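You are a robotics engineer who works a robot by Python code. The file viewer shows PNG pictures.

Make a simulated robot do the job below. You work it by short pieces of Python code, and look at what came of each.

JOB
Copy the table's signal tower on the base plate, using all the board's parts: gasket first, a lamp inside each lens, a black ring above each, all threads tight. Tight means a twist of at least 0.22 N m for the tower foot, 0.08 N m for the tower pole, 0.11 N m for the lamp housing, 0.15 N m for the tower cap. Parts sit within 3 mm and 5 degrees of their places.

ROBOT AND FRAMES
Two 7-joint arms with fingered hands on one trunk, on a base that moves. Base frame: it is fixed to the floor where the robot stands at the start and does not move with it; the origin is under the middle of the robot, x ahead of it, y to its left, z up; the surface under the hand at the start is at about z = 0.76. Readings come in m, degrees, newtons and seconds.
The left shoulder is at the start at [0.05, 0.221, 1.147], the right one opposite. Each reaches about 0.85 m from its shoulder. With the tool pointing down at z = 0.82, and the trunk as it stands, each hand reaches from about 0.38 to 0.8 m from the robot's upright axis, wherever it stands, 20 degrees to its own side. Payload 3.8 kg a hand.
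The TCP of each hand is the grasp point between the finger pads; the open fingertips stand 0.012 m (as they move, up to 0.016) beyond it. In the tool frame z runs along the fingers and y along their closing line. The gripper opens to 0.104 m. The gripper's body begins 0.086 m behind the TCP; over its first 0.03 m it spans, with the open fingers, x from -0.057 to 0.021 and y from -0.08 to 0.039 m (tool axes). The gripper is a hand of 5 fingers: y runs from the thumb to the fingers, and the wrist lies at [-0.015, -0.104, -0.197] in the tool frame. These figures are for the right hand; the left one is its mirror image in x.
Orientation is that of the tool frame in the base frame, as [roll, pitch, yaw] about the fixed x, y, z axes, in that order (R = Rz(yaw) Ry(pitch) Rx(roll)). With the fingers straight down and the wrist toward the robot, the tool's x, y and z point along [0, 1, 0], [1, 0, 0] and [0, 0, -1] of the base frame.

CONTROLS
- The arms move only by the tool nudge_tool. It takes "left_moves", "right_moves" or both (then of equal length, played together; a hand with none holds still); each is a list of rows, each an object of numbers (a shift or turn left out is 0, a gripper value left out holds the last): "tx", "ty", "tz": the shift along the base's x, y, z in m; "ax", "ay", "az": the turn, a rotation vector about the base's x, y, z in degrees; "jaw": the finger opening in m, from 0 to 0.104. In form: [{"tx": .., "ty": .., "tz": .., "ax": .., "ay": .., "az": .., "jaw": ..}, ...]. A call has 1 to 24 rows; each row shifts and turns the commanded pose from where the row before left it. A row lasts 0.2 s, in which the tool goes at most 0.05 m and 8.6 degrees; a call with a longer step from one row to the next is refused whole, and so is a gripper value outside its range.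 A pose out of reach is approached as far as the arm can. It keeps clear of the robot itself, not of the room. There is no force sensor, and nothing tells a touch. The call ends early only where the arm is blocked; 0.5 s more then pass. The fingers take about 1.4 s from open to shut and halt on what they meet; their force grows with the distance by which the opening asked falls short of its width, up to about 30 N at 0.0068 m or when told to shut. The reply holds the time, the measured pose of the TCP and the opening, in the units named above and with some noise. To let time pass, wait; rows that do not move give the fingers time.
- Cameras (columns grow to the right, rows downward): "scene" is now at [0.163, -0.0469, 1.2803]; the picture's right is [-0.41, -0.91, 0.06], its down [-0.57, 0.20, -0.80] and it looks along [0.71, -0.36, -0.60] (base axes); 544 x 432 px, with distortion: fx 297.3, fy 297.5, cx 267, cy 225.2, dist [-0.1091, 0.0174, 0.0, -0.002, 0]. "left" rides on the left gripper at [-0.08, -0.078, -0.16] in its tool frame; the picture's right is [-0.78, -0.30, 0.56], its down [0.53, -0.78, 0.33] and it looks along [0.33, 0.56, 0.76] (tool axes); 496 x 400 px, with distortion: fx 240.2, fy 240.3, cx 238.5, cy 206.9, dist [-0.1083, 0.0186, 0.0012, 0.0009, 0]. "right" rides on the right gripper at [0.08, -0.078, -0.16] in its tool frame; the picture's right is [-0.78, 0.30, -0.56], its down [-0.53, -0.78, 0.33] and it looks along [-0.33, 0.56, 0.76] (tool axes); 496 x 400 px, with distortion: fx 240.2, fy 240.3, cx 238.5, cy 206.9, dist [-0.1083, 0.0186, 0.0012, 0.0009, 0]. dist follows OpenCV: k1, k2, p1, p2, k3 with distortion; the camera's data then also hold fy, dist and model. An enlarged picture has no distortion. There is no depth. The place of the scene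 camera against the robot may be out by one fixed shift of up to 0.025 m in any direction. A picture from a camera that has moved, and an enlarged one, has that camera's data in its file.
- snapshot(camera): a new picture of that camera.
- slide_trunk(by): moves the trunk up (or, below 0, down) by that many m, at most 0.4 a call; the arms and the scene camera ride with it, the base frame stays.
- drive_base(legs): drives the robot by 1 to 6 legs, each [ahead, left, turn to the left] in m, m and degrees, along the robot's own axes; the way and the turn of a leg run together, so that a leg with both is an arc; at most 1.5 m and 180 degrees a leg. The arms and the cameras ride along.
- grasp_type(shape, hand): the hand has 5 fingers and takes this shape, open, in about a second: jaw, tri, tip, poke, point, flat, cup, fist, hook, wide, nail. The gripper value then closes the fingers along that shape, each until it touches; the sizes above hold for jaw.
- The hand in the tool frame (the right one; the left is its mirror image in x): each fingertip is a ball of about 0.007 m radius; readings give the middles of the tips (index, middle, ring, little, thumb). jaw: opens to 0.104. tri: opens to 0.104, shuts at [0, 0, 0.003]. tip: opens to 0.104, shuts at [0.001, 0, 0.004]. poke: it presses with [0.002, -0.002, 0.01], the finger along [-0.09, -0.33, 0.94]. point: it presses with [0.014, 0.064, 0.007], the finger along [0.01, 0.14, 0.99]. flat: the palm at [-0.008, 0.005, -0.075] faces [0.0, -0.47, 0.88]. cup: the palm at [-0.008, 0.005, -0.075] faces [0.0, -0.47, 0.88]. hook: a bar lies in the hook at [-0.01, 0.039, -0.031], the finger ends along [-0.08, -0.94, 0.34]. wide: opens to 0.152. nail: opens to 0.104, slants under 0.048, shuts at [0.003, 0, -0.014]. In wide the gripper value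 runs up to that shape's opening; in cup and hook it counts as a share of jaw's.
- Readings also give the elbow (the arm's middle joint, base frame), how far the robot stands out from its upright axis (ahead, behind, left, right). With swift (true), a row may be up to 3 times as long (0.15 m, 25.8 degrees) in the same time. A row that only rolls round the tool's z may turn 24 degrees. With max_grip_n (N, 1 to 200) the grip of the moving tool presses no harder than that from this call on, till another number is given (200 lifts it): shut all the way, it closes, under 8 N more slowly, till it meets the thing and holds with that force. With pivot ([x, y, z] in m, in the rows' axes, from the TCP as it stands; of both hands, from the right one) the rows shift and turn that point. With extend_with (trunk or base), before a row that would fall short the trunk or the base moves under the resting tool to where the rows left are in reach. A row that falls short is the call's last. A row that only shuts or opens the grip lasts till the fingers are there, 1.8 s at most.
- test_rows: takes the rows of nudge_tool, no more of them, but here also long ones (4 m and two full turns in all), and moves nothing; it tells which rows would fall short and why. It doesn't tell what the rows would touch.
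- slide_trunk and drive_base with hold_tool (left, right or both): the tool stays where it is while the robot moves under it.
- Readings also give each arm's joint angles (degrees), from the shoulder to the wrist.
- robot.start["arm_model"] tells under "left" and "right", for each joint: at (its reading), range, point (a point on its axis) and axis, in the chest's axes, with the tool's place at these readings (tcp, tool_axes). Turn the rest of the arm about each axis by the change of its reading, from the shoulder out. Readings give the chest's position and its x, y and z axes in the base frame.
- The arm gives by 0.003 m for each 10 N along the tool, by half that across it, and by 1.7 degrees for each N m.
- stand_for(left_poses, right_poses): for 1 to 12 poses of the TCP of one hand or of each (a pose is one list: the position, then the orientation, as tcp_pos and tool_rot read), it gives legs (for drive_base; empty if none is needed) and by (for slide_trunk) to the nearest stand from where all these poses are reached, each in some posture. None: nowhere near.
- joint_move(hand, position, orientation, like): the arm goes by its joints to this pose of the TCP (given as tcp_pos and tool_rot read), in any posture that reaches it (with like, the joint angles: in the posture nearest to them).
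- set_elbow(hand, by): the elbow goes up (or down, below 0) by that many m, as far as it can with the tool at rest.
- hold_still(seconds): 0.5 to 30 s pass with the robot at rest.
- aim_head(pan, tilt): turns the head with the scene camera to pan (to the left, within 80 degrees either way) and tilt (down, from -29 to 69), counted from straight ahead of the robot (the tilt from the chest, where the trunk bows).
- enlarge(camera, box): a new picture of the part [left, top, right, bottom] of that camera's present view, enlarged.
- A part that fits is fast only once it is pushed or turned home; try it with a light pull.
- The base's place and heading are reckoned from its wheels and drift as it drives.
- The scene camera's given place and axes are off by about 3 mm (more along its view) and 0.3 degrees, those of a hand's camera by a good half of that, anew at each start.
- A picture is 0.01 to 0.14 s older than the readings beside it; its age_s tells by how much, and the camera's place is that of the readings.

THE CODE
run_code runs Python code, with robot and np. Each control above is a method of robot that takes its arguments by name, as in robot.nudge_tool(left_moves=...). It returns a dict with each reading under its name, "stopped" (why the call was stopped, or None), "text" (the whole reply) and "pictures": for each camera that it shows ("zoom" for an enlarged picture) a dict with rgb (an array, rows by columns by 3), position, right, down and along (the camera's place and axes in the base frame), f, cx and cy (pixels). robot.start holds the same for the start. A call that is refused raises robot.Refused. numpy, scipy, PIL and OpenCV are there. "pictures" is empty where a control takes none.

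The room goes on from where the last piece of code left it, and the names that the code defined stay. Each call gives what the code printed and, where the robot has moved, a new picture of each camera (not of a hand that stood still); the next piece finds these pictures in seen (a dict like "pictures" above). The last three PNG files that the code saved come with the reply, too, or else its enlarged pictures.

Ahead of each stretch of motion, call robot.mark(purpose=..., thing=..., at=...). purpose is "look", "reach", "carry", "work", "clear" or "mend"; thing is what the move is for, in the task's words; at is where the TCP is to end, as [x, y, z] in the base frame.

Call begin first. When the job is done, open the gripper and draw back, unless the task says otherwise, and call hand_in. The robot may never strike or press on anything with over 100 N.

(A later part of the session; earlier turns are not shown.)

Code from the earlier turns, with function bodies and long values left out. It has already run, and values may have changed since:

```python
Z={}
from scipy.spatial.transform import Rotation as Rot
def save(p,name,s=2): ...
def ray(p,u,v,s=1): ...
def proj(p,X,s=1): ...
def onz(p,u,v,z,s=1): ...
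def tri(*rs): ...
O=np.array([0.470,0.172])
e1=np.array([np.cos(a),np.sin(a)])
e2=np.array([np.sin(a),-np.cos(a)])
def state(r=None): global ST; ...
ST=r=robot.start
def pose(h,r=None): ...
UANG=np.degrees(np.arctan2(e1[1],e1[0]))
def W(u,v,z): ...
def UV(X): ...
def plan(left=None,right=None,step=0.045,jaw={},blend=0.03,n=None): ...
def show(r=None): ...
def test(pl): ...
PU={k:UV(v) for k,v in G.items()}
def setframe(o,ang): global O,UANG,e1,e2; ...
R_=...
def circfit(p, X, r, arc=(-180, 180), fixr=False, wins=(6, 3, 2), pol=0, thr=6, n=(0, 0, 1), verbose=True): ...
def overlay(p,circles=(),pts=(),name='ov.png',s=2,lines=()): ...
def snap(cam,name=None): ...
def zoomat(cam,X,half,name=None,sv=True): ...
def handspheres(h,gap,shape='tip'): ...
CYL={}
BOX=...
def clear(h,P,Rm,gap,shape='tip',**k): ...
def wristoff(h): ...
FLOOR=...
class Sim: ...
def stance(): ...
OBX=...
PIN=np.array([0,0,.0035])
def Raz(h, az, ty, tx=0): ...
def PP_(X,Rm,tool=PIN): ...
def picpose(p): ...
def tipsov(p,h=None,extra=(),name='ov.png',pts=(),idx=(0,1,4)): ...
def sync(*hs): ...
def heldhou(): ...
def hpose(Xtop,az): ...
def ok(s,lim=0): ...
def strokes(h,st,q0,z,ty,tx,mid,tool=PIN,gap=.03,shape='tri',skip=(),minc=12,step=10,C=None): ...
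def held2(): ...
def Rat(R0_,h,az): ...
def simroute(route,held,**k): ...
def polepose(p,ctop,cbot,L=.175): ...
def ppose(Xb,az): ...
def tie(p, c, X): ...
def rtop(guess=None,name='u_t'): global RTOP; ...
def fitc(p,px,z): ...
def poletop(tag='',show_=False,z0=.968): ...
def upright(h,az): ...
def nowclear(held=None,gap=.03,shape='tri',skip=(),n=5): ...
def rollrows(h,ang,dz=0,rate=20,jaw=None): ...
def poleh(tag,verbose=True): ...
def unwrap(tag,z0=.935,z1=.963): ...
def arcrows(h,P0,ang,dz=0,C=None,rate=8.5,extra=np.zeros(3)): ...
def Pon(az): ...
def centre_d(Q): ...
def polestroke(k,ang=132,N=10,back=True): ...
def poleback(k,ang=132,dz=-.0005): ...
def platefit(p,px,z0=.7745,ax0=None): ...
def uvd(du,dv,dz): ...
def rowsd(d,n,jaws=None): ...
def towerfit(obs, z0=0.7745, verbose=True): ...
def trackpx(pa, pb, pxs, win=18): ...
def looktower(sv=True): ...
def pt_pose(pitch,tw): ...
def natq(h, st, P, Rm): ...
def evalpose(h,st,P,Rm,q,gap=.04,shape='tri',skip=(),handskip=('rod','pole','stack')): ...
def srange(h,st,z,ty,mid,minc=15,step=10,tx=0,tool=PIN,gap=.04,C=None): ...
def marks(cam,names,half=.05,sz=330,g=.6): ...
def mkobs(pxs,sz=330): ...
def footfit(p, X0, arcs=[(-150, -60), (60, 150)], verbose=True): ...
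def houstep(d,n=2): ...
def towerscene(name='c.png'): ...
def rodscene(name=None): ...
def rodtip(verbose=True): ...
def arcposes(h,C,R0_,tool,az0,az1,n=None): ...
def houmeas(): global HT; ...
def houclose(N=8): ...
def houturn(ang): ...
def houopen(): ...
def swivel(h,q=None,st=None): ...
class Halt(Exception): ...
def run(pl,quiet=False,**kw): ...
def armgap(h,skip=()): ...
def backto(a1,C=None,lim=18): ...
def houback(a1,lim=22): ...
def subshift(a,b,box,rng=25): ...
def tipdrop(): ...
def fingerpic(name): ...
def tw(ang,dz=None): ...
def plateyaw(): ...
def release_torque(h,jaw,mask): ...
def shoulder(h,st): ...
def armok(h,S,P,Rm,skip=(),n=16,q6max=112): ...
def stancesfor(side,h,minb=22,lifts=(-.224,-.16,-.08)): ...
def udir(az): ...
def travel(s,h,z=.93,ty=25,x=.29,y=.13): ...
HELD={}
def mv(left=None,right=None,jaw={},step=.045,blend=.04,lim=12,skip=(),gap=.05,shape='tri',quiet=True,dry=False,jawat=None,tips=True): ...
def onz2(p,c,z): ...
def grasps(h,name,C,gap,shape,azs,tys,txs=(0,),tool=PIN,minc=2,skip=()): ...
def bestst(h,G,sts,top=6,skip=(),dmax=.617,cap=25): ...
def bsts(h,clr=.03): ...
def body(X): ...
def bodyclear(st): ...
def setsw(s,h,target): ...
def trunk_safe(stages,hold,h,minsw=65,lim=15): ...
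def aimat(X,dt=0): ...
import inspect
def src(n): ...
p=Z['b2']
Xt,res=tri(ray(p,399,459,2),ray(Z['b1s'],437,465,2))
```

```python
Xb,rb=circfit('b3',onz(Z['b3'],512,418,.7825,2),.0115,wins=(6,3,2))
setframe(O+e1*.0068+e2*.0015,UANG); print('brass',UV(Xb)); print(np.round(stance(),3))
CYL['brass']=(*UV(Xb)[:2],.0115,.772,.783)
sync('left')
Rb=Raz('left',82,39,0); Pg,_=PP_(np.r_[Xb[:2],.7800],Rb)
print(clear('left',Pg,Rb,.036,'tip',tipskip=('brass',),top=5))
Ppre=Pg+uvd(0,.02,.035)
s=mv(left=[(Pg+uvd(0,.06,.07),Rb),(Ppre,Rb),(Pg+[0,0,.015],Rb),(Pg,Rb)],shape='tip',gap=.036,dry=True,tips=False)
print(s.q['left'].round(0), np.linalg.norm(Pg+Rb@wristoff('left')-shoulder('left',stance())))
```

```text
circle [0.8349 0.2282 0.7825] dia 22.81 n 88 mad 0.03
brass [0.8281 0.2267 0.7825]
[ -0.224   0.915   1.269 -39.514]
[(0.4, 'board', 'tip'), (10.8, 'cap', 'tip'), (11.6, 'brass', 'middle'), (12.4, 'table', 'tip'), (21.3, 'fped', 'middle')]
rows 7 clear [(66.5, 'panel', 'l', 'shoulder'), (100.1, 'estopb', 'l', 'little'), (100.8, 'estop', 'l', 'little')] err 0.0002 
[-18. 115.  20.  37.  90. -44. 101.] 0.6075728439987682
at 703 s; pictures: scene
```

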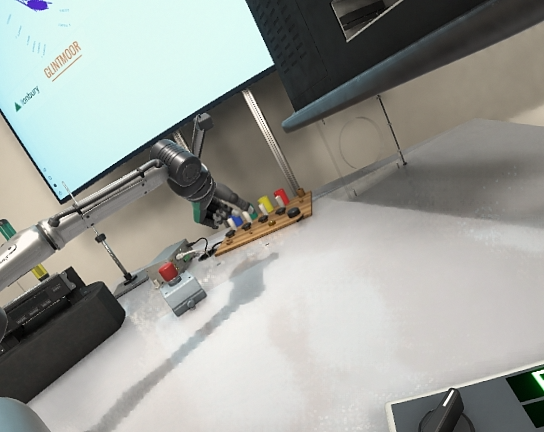

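```python
robot.mark(purpose='reach',thing='brass disc',at=Pg.tolist())
r=mv(left=[(Pg+uvd(0,.06,.06),Rb),(Pg+uvd(0,.008,.024),Rb)],shape='tip',gap=.036,jaw={'left':.036},tips=False)
p=zoomat('left',Xb+[0,0,.01],.045,'b4'); 
Xb2,rb=circfit('b4',Xb,.0115,wins=(8,4,2)); print('d',(Xb2-Xb)*1000)
tipsov('b4',extra=[(Xb2,rb)])
print(UV(picpose('b4')[0]),ST['left_fingertips'])
```

```text
rows 6 clear [(28.3, 'table', 'l', 'shoulder'), (66.5, 'panel', 'l', 'shoulder'), (99.4, 'estopb', 'l', 'little')] err 0.0002 
   left [0.8235 0.2375 0.8062] q [-7.8, 113.2, 16.6, 42.2, 83.4, -47.8, 102.1] swivel (119.1, 0.084) [(28.3, 'table', 'shoulder'), (66.5, 'panel', 'shoulder')]
circle [0.8272 0.2261 0.7825] dia 22.83 n 90 mad 0.02
d [-0.3939  1.0133  0.    ]
[0.8249 0.2366 0.8072] [[-0.0004, 0.0246, 0.0041], [0.0088, -0.0039, -0.0482], [0.0251, -0.0068, -0.0541], [0.036, -0.0074, -0.0624], [0.0008, -0.0255, 0.0024]]
at 705 s; pictures: scene, left, b4.png, ov.png
```

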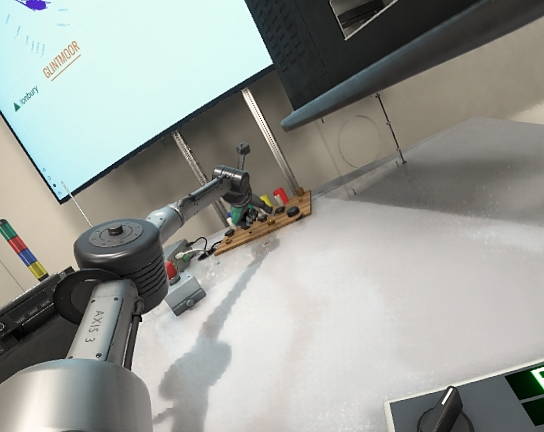

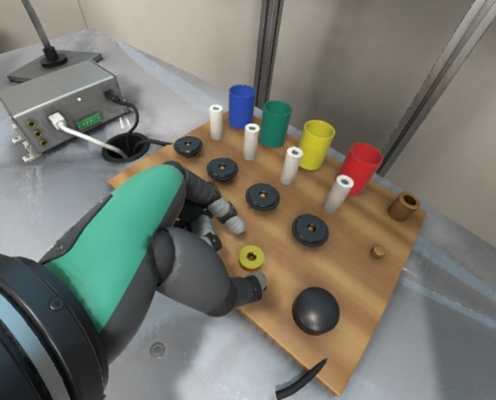

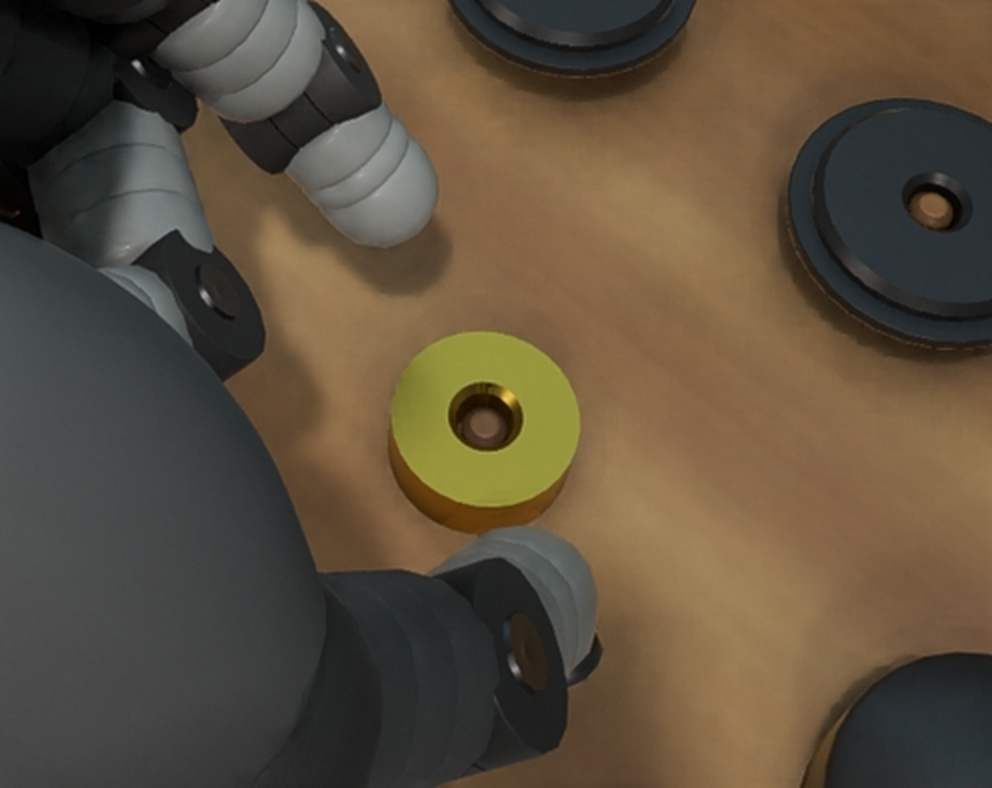

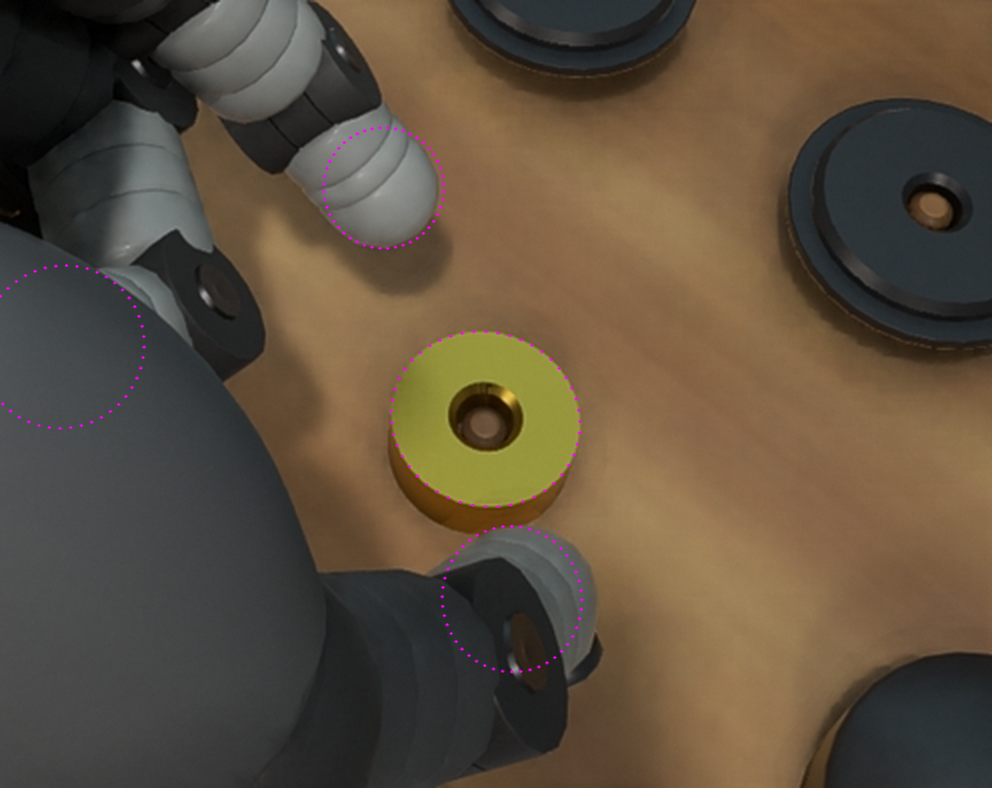

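```python
Xt,res=tri(ray(Z['b3'],*proj(Z['b3'],Xb)[0]),ray(Z['b4'],*proj(Z['b4'],Xb2)[0])); print(UV(Xt),res)
sync('left')
Pg,_=PP_(np.r_[Xb2[:2],.7800],Rb)
r=mv(left=[(Pg+uvd(0,.001,.008),Rb),(Pg,Rb)],shape='tip',gap=.036,tips=False,step=.012,blend=.005,lim=5)
p=zoomat('left',Xb2,.035,'b5'); Xb3,rb=circfit('b5',Xb2,.0114,wins=(8,4,2)); P_,R_=picpose('b5'); print('brass top in tool',R_.T@(Xb3-P_)*1000, 'pinch rel',(P_+R_@PIN-Xb3)*1000, UV(P_+R_@PIN)-UV(Xb3))
tipsov('b5',extra=[(Xb3,rb)],idx=(0,4))
```

```text
[0.8275 0.2259 0.7817] [0.4, 0.4]
rows 3 clear [] err 0.0002 
Traceback (most recent call last):
  File "code304", line 4, in <module>
    r=mv(left=[(Pg+uvd(0,.001,.008),Rb),(Pg,Rb)],shape='tip',gap=.036,tips=False,step=.012,blend=.005,lim=5)
  File "code278", line 12, in mv
    if L[0][0]<lim or not t.startswith('every'): raise Halt('not run')
       ~^^^
IndexError: list index out of range
at 705 s; pictures: scene
```

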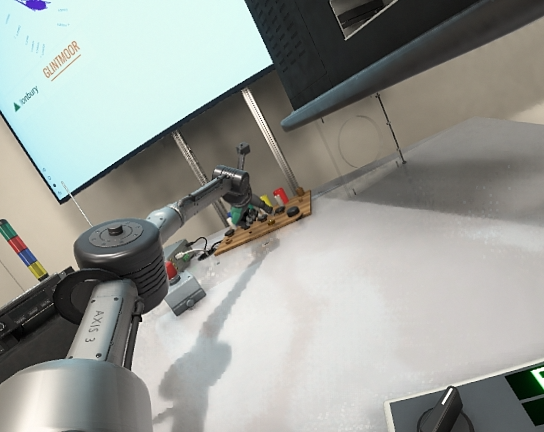

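```python
def mv(left=None,right=None,jaw={},step=.045,blend=.04,lim=12,skip=(),gap=.05,shape='tri',quiet=True,dry=False,jawat=None,tips=True,**kw):
    wps={h:w for h,w in (('left',left),('right',right)) if w}
    s=Sim(held=HELD,gap=gap,shape=shape,skip=skip).arms('mv',blend=blend,**wps)
    L=sorted((v[0],k[0],k[1],v[1]) for k,v in s.worst.items() if k[0]!='self' and k[1] in [h[0] for h in wps] and (tips or v[1]!='tip')) or [(99,'','','')]
    pl=plan(**wps,step=step,blend=blend,jaw=jaw)
    for (h,f),j in (jawat or {}).items():
        rows=pl[h+'_moves']
        for r_ in rows[min(int(f*len(rows)),len(rows)-1):]: r_['jaw']=float(j)
    t=test(pl); print('rows',len(next(iter(pl.values()))),'clear',L[:3],'err %.4f'%s.err,'' if t.startswith('every') else t[:400])
    if dry: return s
    if L[0][0]<lim or not t.startswith('every'): raise Halt('not run')
    r=run(pl,quiet=quiet,**kw)
    for h in wps: print('  ',h,UV(r[h+'_tcp_pos']),'q',r[h+'_joint angles'],'swivel',swivel(h),armgap(h))
    return r
Pg,_=PP_(np.r_[Xt[:2],.7797],Rb)
r=mv(left=[(Pg+uvd(0,.001,.008),Rb),(Pg,Rb)],shape='tip',gap=.036,tips=False,step=.012,blend=.005,lim=5)
p=zoomat('left',Xb2,.035,'b5'); Xb3,rb=circfit('b5',Xt,.0114,wins=(8,4,2)); P_,R_=picpose('b5'); print('brass top in tool',R_.T@(Xb3-P_)*1000, 'pinch rel',UV(P_+R_@PIN)-UV(Xb3))
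tipsov('b5',extra=[(Xb3,rb)],idx=(0,4))
```

```text
rows 4 clear [(99, '', '', '')] err 0.0001 
   left [0.8273 0.2298 0.7818] q [-15.9, 114.0, 19.2, 38.6, 87.3, -44.2, 102.2] swivel (123.6, 0.074) [(28.3, 'table', 'shoulder'), (66.5, 'panel', 'shoulder')]
circle [0.826  0.2257 0.7817] dia 22.92 n 90 mad 0.02
brass top in tool [-0.8892  1.7787  2.0764] pinch rel [ 0.0017  0.0007 -0.0017]
at 706 s; pictures: scene, left, b5.png, ov.png
```

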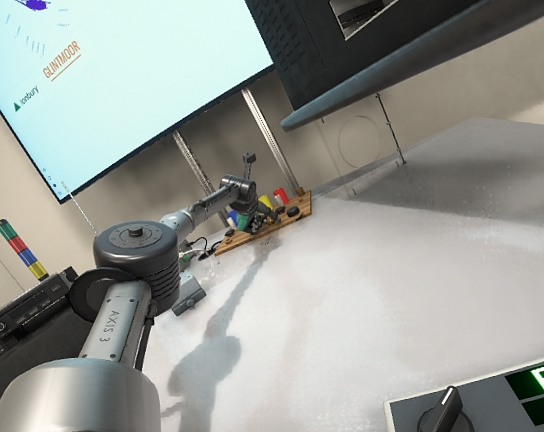

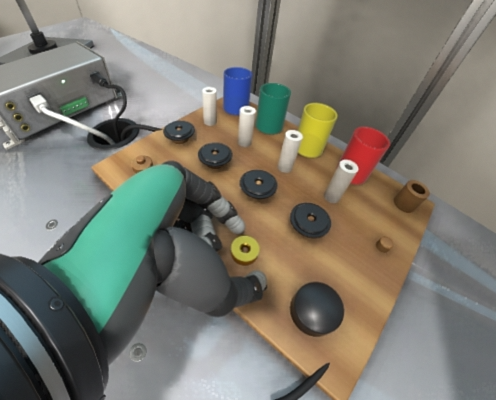

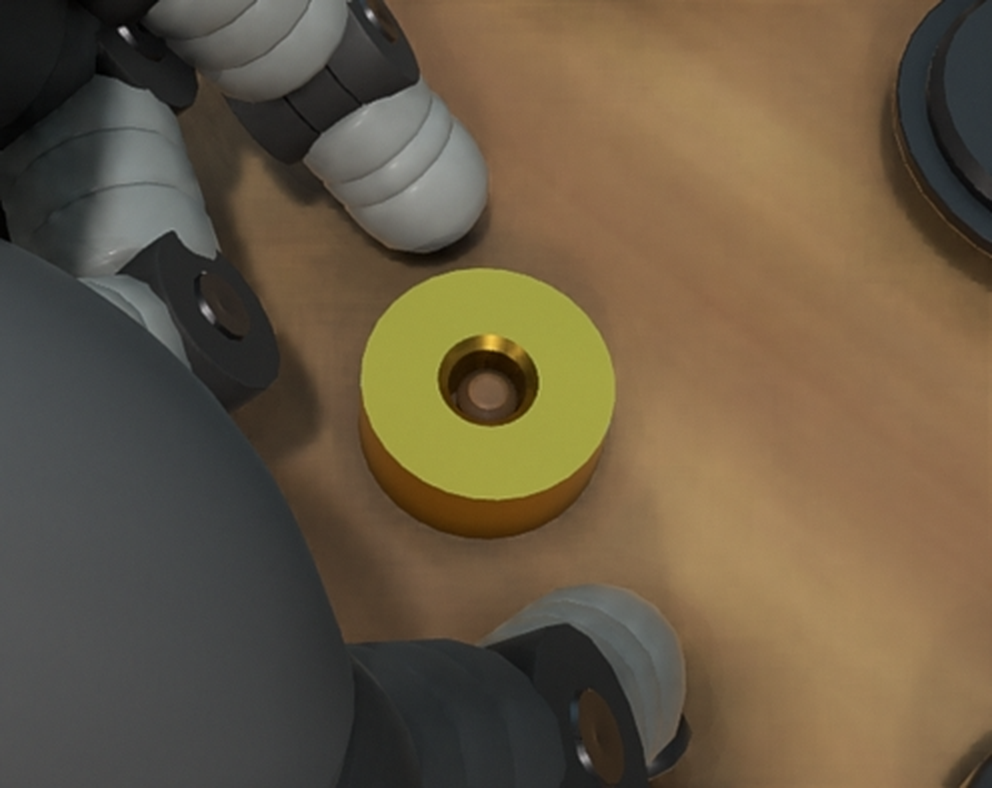

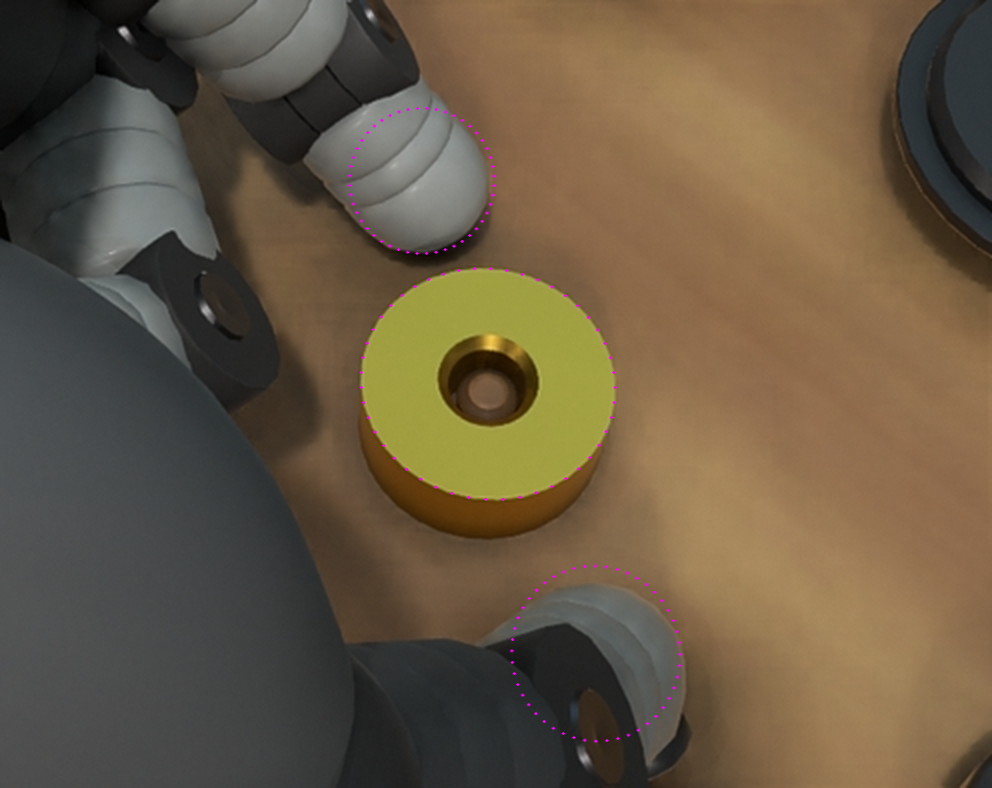

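```python
d=uvd(-.0015,-.0006,-.0008)
r=robot.nudge_tool(left_moves=[dict(tx=float(d[0]),ty=float(d[1]),tz=float(d[2]),jaw=.03),dict(jaw=0.)],max_grip_n=6); state(r); print(r['left_finger_gap'],r['left_fingertips'],r['stopped'])
p=zoomat('left',Xb2,.035,'b6'); Xb4,rb=circfit('b6',Xb3,.0114,wins=(8,4,2)); P_,R_=picpose('b6'); print('brass top in tool',R_.T@(Xb4-P_)*1000, 'pinch rel',UV(P_+R_@PIN)-UV(Xb4))
```

```text
0.0261 [[-0.0014, 0.0179, 0.0031], [0.0096, -0.0039, -0.0532], [0.025, -0.0071, -0.0597], [0.0343, -0.0073, -0.0671], [-0.001, -0.0158, 0.0027]] None
circle [0.827  0.2252 0.7817] dia 22.91 n 76 mad 0.02
brass top in tool [-1.2236 -0.473   1.4825] pinch rel [-0.0002 -0.0005 -0.0023]
at 707 s; pictures: scene, left, b6.png
```

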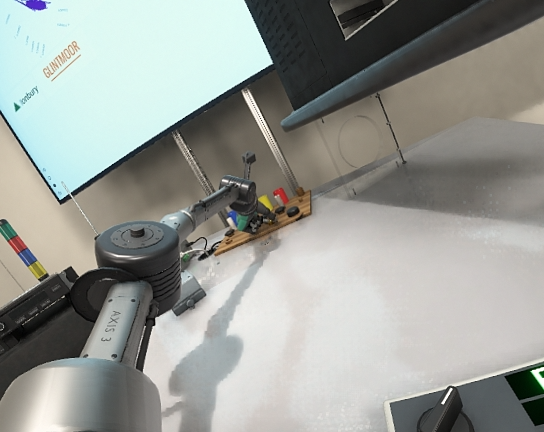

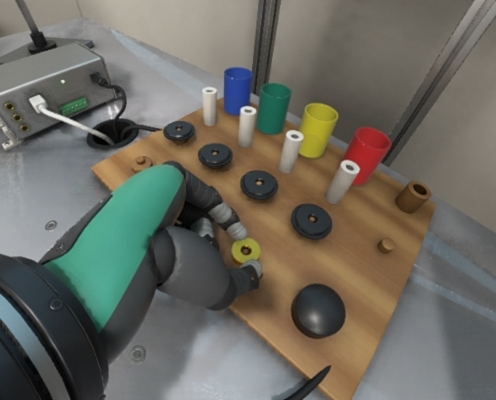

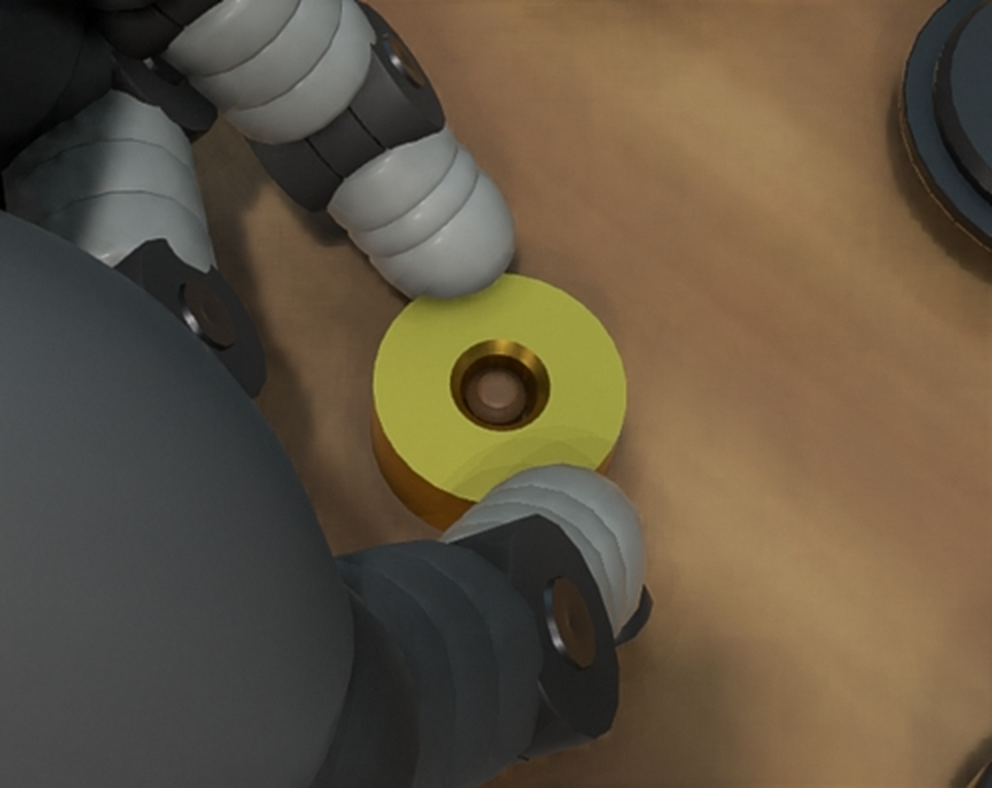

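```python
robot.mark(purpose='carry',thing='brass disc',at=W(.85,.44,.89).tolist())
r=run(dict(left_moves=rowsd(np.array([0,0,.012]),3)+rowsd(uvd(0,.008,.016),1)),quiet=True); print(r['left_finger_gap'],r['left_fingertips'])
p=zoomat('left',Xb4+uvd(0,.008,.028),.035,'b7'); P_,R_=picpose('b7'); P6,R6=picpose('b6'); BR_T=R6.T@(Xb4-P6); BR_N=R6.T@[0,0,1]
overlay('b7',circles=[(P_+R_@BR_T,rb,R_@BR_N)])
```

```text
0.0098 [[-0.0003, 0.0125, 0.0042], [0.0081, -0.0027, -0.0474], [0.0246, -0.0069, -0.0558], [0.0354, -0.0081, -0.0621], [0.0007, -0.0124, 0.0024]]
at 709 s; pictures: scene, left, b7.png, ov.png
```

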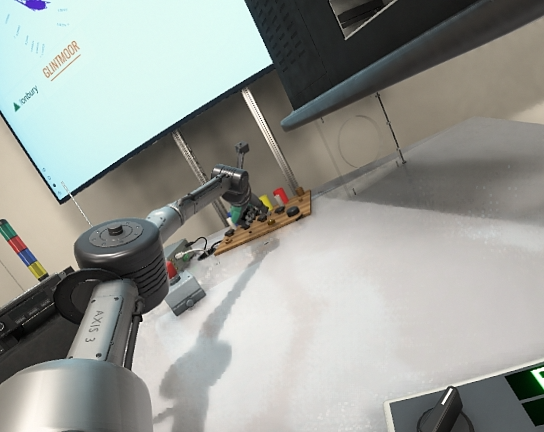

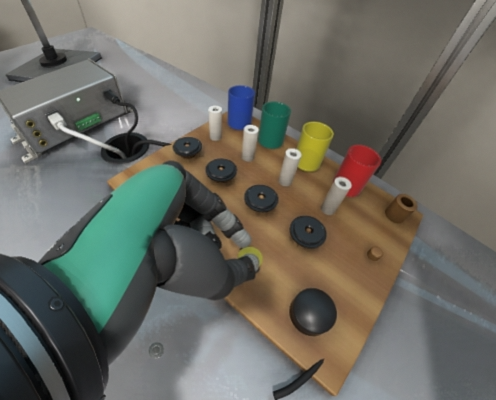

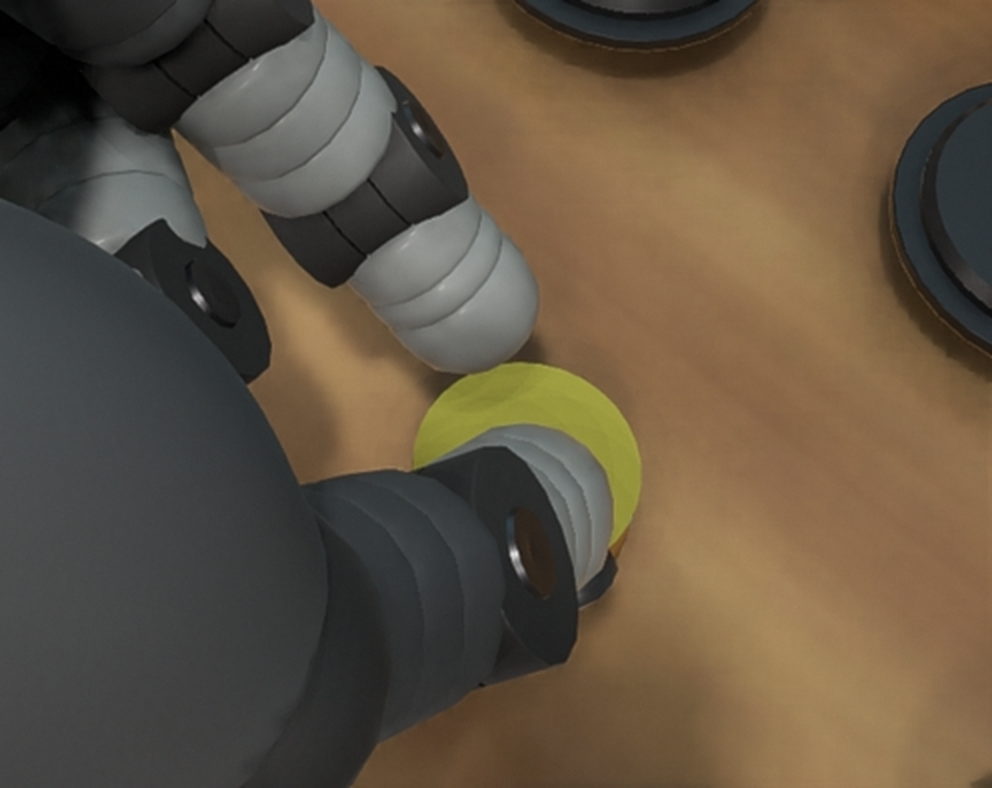

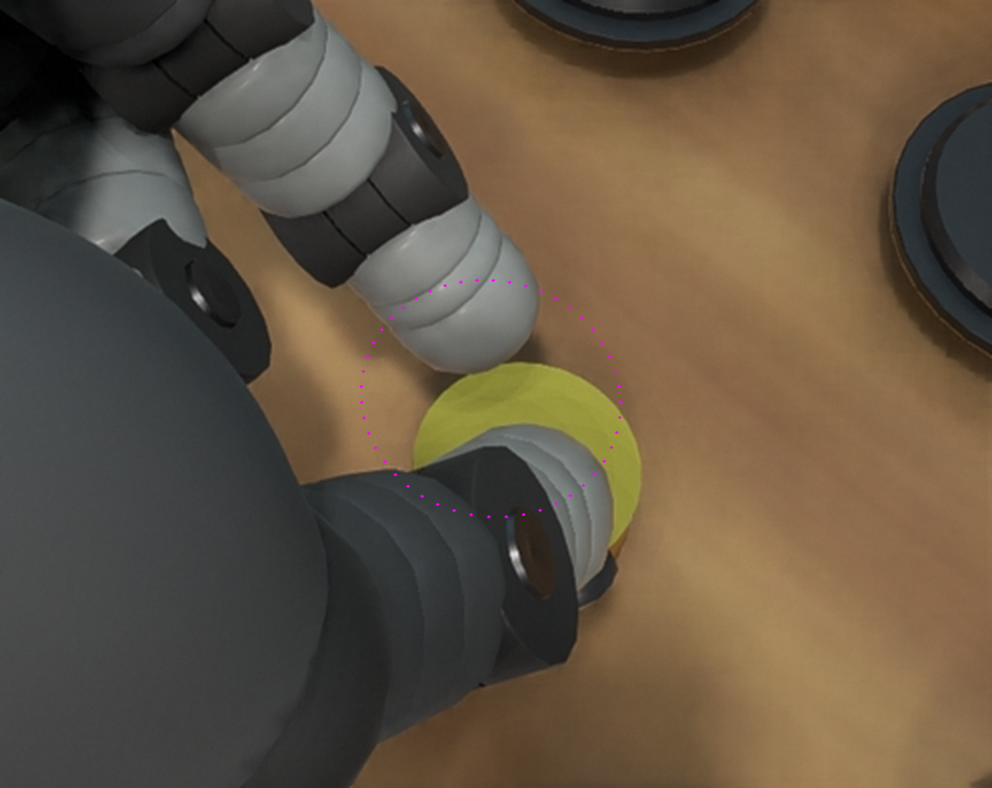

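```python
for nm,X_ in (('b3',Xb),('b4',Xb2),('b5',Xb3)):
    p=Z[nm]; Xtop,r_=circfit(nm,np.r_[X_[:2],.7817],.01146,wins=(8,4,2),verbose=False)
    best=[]
    for hgt in np.arange(.007,.0125,.0005):
        Xq,_=circfit(nm,Xtop-[0,0,hgt],r_,arc=(-60,60),fixr=True,wins=(5,2),verbose=False,thr=3); best.append((round(np.linalg.norm((Xq-Xtop)[:2])*1000,2),round(hgt*1000,1)))
    print(nm,round(r_*2000,2),sorted(best)[:3])
P6,R6=picpose('b6'); T6=P6+np.array([[-0.0014, 0.0179, 0.0031],[-0.001, -0.0158, 0.0027]])@R6.T; print([UV(t)-UV(Xb4) for t in T6])
overlay('b6',circles=[(t,.007,(t-Z['b6']['position'])/np.linalg.norm(t-Z['b6']['position'])) for t in T6]+[(Xb4,rb)])
r=robot.snapshot(camera='left'); print({k:v for k,v in r.items() if k not in ('pictures','text')}.keys())
p=zoomat('left',Xb4,.035,'b8'); Xb5,rb=circfit('b8',Xb4,.01146,arc=(90,270),fixr=True,wins=(8,4,2))
```

```text
b3 22.88 [(np.float64(0.19), np.float64(8.5)), (np.float64(0.25), np.float64(9.0)), (np.float64(0.47), np.float64(11.5))]
b4 22.93 [(np.float64(0.04), np.float64(8.5)), (np.float64(0.17), np.float64(9.0)), (np.float64(0.23), np.float64(8.0))]
b5 22.93 [(np.float64(0.05), np.float64(8.5)), (np.float64(0.16), np.float64(9.0)), (np.float64(0.26), np.float64(8.0))]
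[array([-0.0154, -0.0101, -0.0012]), array([ 0.0136,  0.0071, -0.0011])]
dict_keys(['stopped', 'taken'])
circle [0.8273 0.2252 0.7817] dia 22.92 n 43 mad 0.02
at 709 s; pictures: ov.png, b8.png
```

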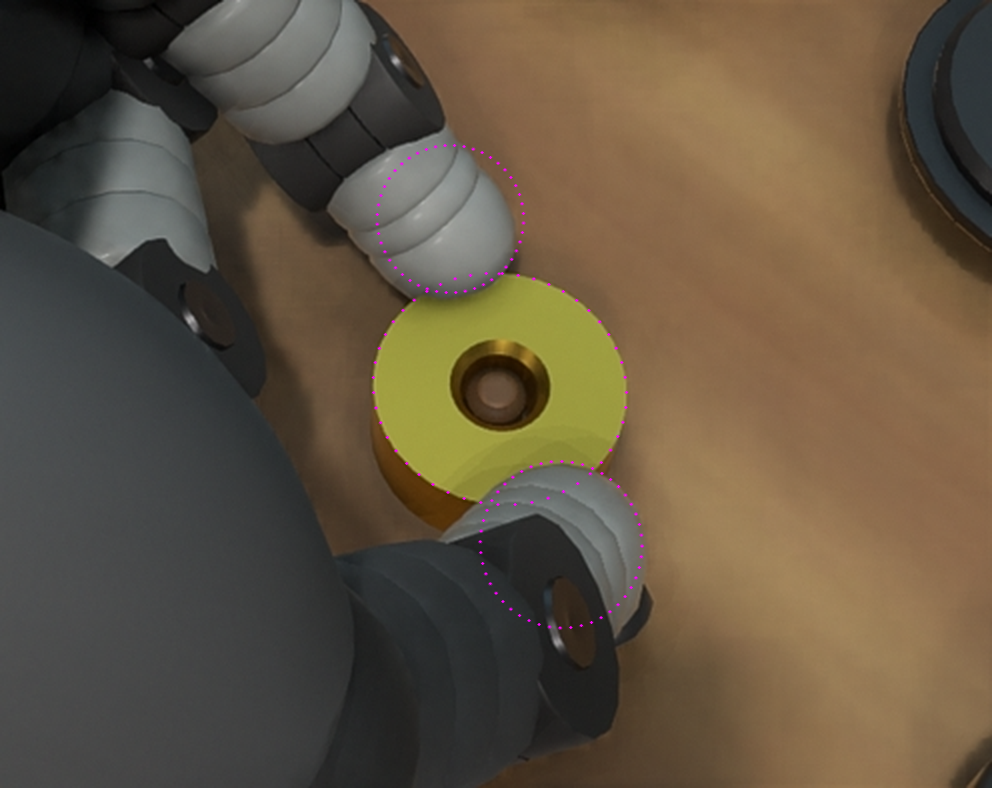

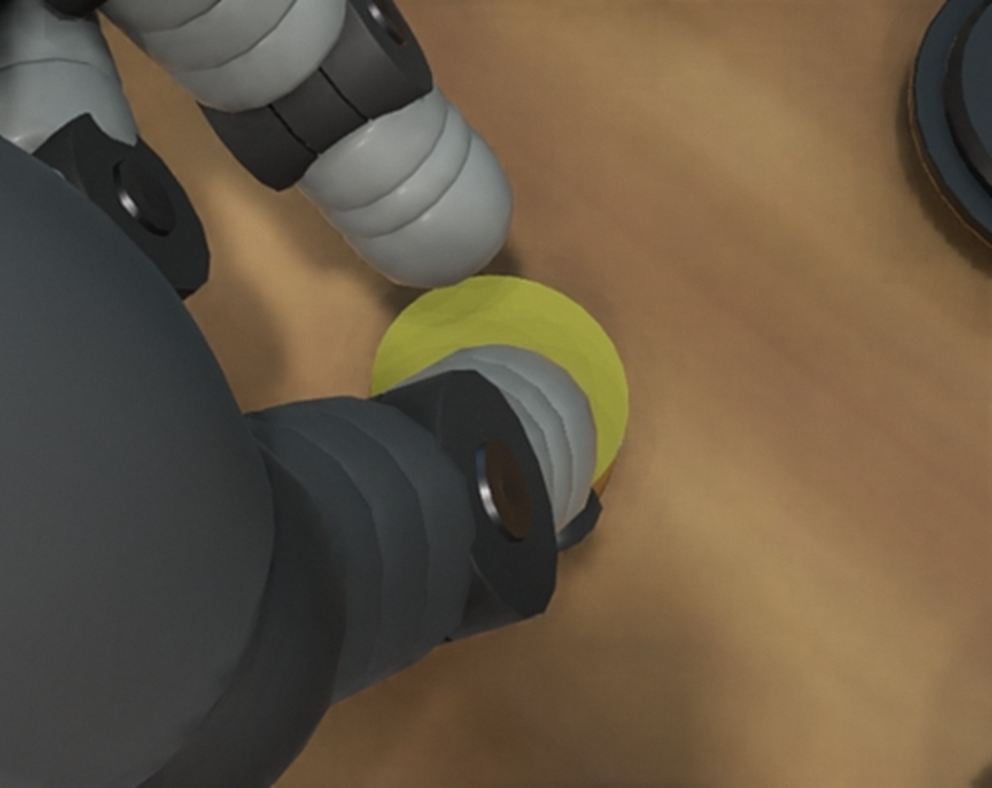

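```python
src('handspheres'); 
Pn,rad,names=handspheres('left',.023,'tip')
for ty in (30,39):
  for tx in (0,):
    R_=Raz('left',82,ty,tx); P_,_=PP_(np.r_[Xb4[:2],.7802],R_); X_=P_+Pn@R_.T
    d={}
    for x,r_,n in zip(X_,rad,names): d[n]=min(d.get(n,9),x[2]-r_-.7732)
    print(ty,tx,{k:round(v*1000,1) for k,v in d.items()}, np.linalg.norm(P_+R_@wristoff('left')-shoulder('left',stance())))
print(Z['b5']['ST']['left_fingertips'],Z['b5']['ST']['left_finger_gap'])
for k,p in Z.items():
    try:
        s_=p['ST']; T=np.array(s_['left_fingertips'])
        if abs(T[1,2])>.03 and s_['left_finger_gap']<.032: print(k,s_['time'],s_['left_finger_gap'],round(np.linalg.norm(T[0]-T[4]),4),T[1:4,2])
    except Exception as e: pass
```

```text
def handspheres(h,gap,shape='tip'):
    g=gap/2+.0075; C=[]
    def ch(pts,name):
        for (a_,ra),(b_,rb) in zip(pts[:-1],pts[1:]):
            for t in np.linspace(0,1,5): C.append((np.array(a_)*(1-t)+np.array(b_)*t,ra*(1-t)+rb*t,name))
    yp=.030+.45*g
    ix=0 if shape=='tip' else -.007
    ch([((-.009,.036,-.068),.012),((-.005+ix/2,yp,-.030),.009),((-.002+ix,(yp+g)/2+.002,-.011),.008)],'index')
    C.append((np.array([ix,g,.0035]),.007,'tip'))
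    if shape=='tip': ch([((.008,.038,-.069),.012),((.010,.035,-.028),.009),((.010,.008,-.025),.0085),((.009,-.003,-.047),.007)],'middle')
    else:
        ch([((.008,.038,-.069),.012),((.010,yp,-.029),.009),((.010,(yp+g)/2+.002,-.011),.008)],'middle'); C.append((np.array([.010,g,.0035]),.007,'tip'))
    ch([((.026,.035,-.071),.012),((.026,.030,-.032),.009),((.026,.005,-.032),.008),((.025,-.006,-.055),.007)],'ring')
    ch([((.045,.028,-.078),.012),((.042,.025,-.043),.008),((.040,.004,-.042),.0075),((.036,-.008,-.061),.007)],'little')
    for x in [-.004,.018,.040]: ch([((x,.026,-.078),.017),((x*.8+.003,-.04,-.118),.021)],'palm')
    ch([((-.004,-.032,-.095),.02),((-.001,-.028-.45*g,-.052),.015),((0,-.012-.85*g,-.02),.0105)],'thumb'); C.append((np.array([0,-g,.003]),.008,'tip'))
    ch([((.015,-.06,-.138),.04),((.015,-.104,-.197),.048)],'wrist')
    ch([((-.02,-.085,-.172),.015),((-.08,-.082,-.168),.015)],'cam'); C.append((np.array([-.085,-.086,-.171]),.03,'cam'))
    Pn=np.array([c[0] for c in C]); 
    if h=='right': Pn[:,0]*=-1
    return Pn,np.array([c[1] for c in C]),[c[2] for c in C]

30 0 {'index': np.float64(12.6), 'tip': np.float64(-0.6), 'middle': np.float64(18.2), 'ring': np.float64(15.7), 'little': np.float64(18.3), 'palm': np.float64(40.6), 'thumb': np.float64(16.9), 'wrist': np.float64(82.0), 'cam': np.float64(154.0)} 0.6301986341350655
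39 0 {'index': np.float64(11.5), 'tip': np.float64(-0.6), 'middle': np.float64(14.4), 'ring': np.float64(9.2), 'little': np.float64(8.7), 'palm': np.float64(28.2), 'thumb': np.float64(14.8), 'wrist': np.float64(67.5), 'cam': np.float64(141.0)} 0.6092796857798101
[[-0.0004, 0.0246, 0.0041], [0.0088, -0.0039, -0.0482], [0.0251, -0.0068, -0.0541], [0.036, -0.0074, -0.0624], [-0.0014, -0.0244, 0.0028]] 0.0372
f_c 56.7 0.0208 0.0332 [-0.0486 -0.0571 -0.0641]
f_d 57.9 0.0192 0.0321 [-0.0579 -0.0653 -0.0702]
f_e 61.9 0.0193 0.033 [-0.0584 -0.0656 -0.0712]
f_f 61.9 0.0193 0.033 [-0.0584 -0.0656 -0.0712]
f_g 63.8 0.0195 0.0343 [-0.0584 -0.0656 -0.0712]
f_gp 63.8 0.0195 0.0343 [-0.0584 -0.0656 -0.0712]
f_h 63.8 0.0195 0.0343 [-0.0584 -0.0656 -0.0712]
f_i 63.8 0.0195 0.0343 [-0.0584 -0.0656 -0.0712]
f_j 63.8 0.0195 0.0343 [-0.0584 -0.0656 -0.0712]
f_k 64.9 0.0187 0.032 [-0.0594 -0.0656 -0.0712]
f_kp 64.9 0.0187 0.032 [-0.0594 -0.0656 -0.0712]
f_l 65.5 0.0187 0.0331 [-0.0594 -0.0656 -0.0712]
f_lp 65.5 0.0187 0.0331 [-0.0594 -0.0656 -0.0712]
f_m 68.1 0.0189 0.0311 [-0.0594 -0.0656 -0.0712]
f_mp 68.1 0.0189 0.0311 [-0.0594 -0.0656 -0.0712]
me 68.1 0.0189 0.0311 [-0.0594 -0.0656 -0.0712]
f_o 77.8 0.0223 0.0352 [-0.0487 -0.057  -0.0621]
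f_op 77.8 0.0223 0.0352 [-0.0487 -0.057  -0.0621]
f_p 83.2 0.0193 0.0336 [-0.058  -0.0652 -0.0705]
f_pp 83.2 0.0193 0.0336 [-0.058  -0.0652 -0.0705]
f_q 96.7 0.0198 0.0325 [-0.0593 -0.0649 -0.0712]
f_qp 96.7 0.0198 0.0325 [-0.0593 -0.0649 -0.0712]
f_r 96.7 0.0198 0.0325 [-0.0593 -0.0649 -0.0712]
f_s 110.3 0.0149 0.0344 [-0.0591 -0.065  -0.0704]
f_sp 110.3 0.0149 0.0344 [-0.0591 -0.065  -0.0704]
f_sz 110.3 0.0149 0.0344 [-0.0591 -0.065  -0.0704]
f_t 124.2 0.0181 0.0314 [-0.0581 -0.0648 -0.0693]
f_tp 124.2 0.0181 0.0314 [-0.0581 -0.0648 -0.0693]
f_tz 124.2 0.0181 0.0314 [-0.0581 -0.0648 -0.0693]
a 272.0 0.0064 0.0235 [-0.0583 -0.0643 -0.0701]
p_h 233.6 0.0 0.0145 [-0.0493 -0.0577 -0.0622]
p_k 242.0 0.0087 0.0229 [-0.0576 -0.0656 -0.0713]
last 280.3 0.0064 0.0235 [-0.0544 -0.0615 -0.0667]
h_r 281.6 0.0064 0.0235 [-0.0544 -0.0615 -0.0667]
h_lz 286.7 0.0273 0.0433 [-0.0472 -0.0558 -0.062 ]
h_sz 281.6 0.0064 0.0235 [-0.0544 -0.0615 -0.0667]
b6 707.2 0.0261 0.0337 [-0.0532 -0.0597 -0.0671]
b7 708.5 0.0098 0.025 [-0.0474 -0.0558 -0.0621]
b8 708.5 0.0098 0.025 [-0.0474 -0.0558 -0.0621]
at 709 s; pictures: none, as the robot has not moved
```

```python
robot.mark(purpose='mend',thing='brass disc',at=Pg.tolist())
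sync('left'); Xb5,rb=circfit('b8',Xb4,.01146,arc=(90,270),fixr=True,wins=(4,2))
Pg,_=PP_(np.r_[(Xb5[:2]+Xb4[:2])/2,.7770],Rb); P_,R_=pose('left'); d=Pg-P_
rows=[dict(tx=float(d[0]*.5),ty=float(d[1]*.5),tz=-.002,jaw=.034),dict(tx=float(d[0]*.5),ty=float(d[1]*.5),tz=-.003,jaw=.034),dict(tz=-.004,jaw=.034)]+rowsd(np.array([0,0,d[2]+.009]),4)
r=run(dict(left_moves=rows),quiet=True); print(r['left_finger_gap'],r['left_fingertips'],UV(r['left_tcp_pos']),UV(Pg))
p=zoomat('left',Xb4,.035,'b9'); Xb6,rb=circfit('b9',Xb4,.01146,fixr=True,wins=(8,4,2)); P_,R_=picpose('b9'); print('pinch rel',UV(P_+R_@PIN)-UV(Xb6)); T=P_+np.array(r['left_fingertips'])[[0,4]]@R_.T; print([UV(t)-UV(Xb6) for t in T])
```

```text
circle [0.8273 0.2252 0.7817] dia 22.92 n 43 mad 0.02
0.0347 [[-0.0002, 0.0245, 0.0043], [0.008, -0.0024, -0.0473], [0.0246, -0.0069, -0.0558], [0.0354, -0.0081, -0.0621], [-0.0006, -0.0244, 0.0026]] [0.8258 0.2289 0.7823] [0.826  0.2271 0.7797]
circle [0.8275 0.2265 0.7817] dia 22.92 n 90 mad 0.02
pinch rel [ 0.0005  0.0002 -0.0025]
[array([-0.0205, -0.0125, -0.0029]), array([ 0.0216,  0.0124, -0.0014])]
at 711 s; pictures: scene, left, b9.png
```

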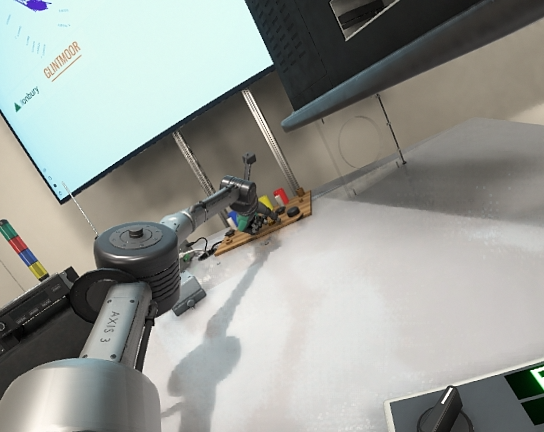

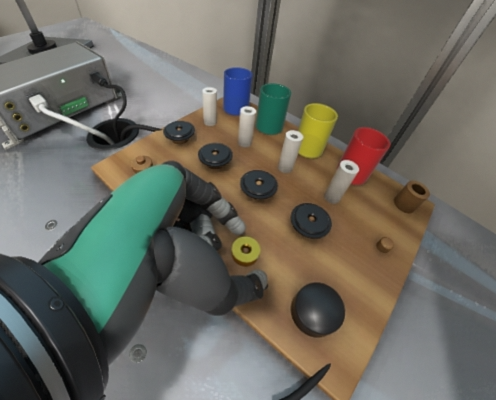

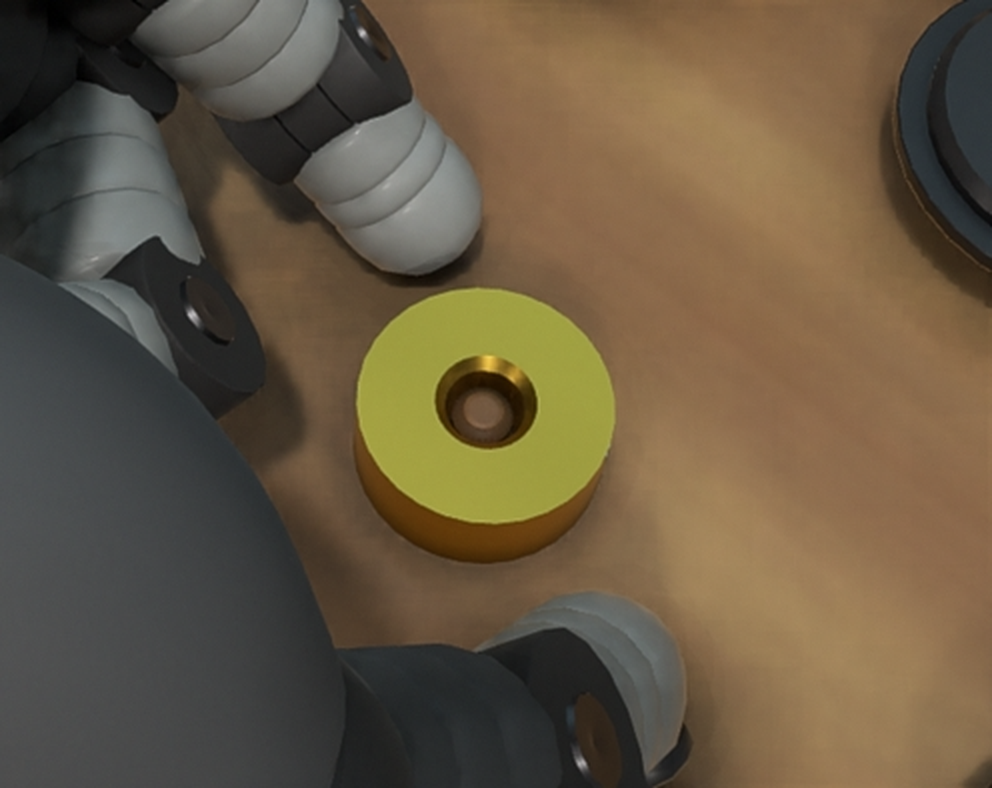

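```python
def discrel(nm,X0,r=.01146,arc=(-180,180)):
    p=Z[nm]; X_,r_=circfit(nm,X0,r,arc=arc,wins=(8,4,2),verbose=False); c=p['position']; X2=c+(X_-c)*r/r_; P_,R_=picpose(nm); return X2,P_,R_
for nm in ('b4','b5','b6','b9'):
    X2,P_,R_=discrel(nm,Xb4); T=P_+np.array(Z[nm]['ST']['left_fingertips'])[[0,4]]@R_.T
    print(nm,'pinch',((UV(P_+R_@PIN)-UV(X2))*1000).round(1),'tips z',((T[:,2]-X2[2])*1000).round(1),'rpy',Rot.from_matrix(R_).as_euler('xyz',degrees=True).round(1))
print(Rot.from_matrix(Rb).as_euler('xyz',degrees=True).round(1),ST['left_joint angles'])
p=zoomat('scene',Xb4,.06,'s1')
```

```text
b4 pinch [-1.   8.9 22.7] tips z [22.7 22.9] rpy [ 179.6   38.7 -153.6]
b5 pinch [ 1.6  0.7 -1.7] tips z [-1.9 -0.2] rpy [-179.9   39.1 -153.1]
b6 pinch [-0.2 -0.5 -2.3] tips z [-1.1 -1. ] rpy [-179.9   39.  -153.2]
b9 pinch [ 0.6  0.4 -2. ] tips z [-2.5 -1. ] rpy [ 180.    39.4 -153.3]
[ 180.    39.  -153.2] [-16.2, 113.8, 19.7, 38.6, 87.0, -43.9, 102.3]
at 711 s; pictures: s1.png
```

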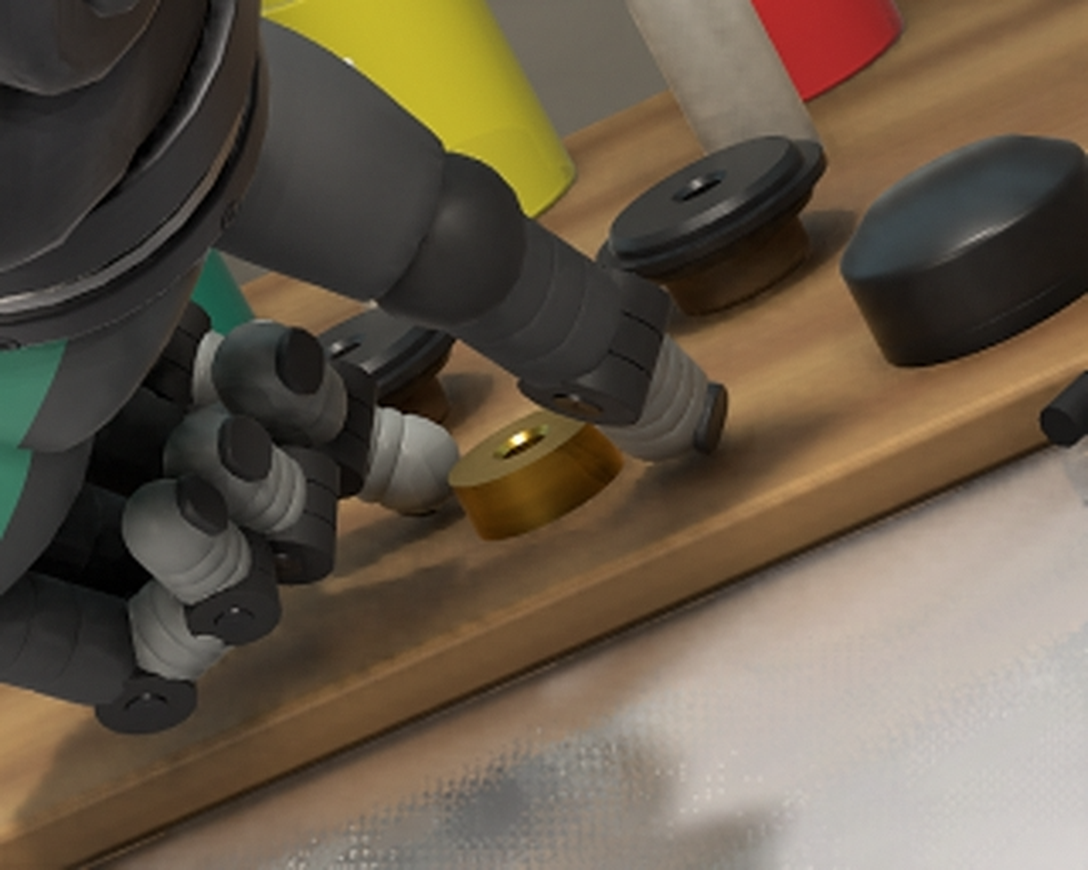

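```python
r=robot.nudge_tool(left_moves=[dict(jaw=0.),dict(),dict(),dict()],max_grip_n=4); state(r); print(r['time'],r['left_finger_gap'],r['left_fingertips'],r['stopped'])
p=zoomat('left',Xb4,.035,'b10'); X2,P_,R_=discrel('b10',Xb4); T=P_+np.array(r['left_fingertips'])[[0,4]]@R_.T; print('pinch',((UV(P_+R_@PIN)-UV(X2))*1000).round(1),'tips z',((T[:,2]-X2[2])*1000).round(1),np.linalg.norm(T[0]-T[1]))
p=zoomat('scene',Xb4,.06,'s2')
```

```text
711.9 0.0152 [[-0.0011, 0.0167, 0.0047], [0.008, -0.0026, -0.0492], [0.0248, -0.0067, -0.057], [0.0369, -0.0075, -0.0638], [-0.0009, -0.0151, 0.0037]] None
pinch [-0.1 -0.  -1.8] tips z [-2.  -1.5] 0.03181634799910261
at 712 s; pictures: scene, left, b10.png, s2.png
```

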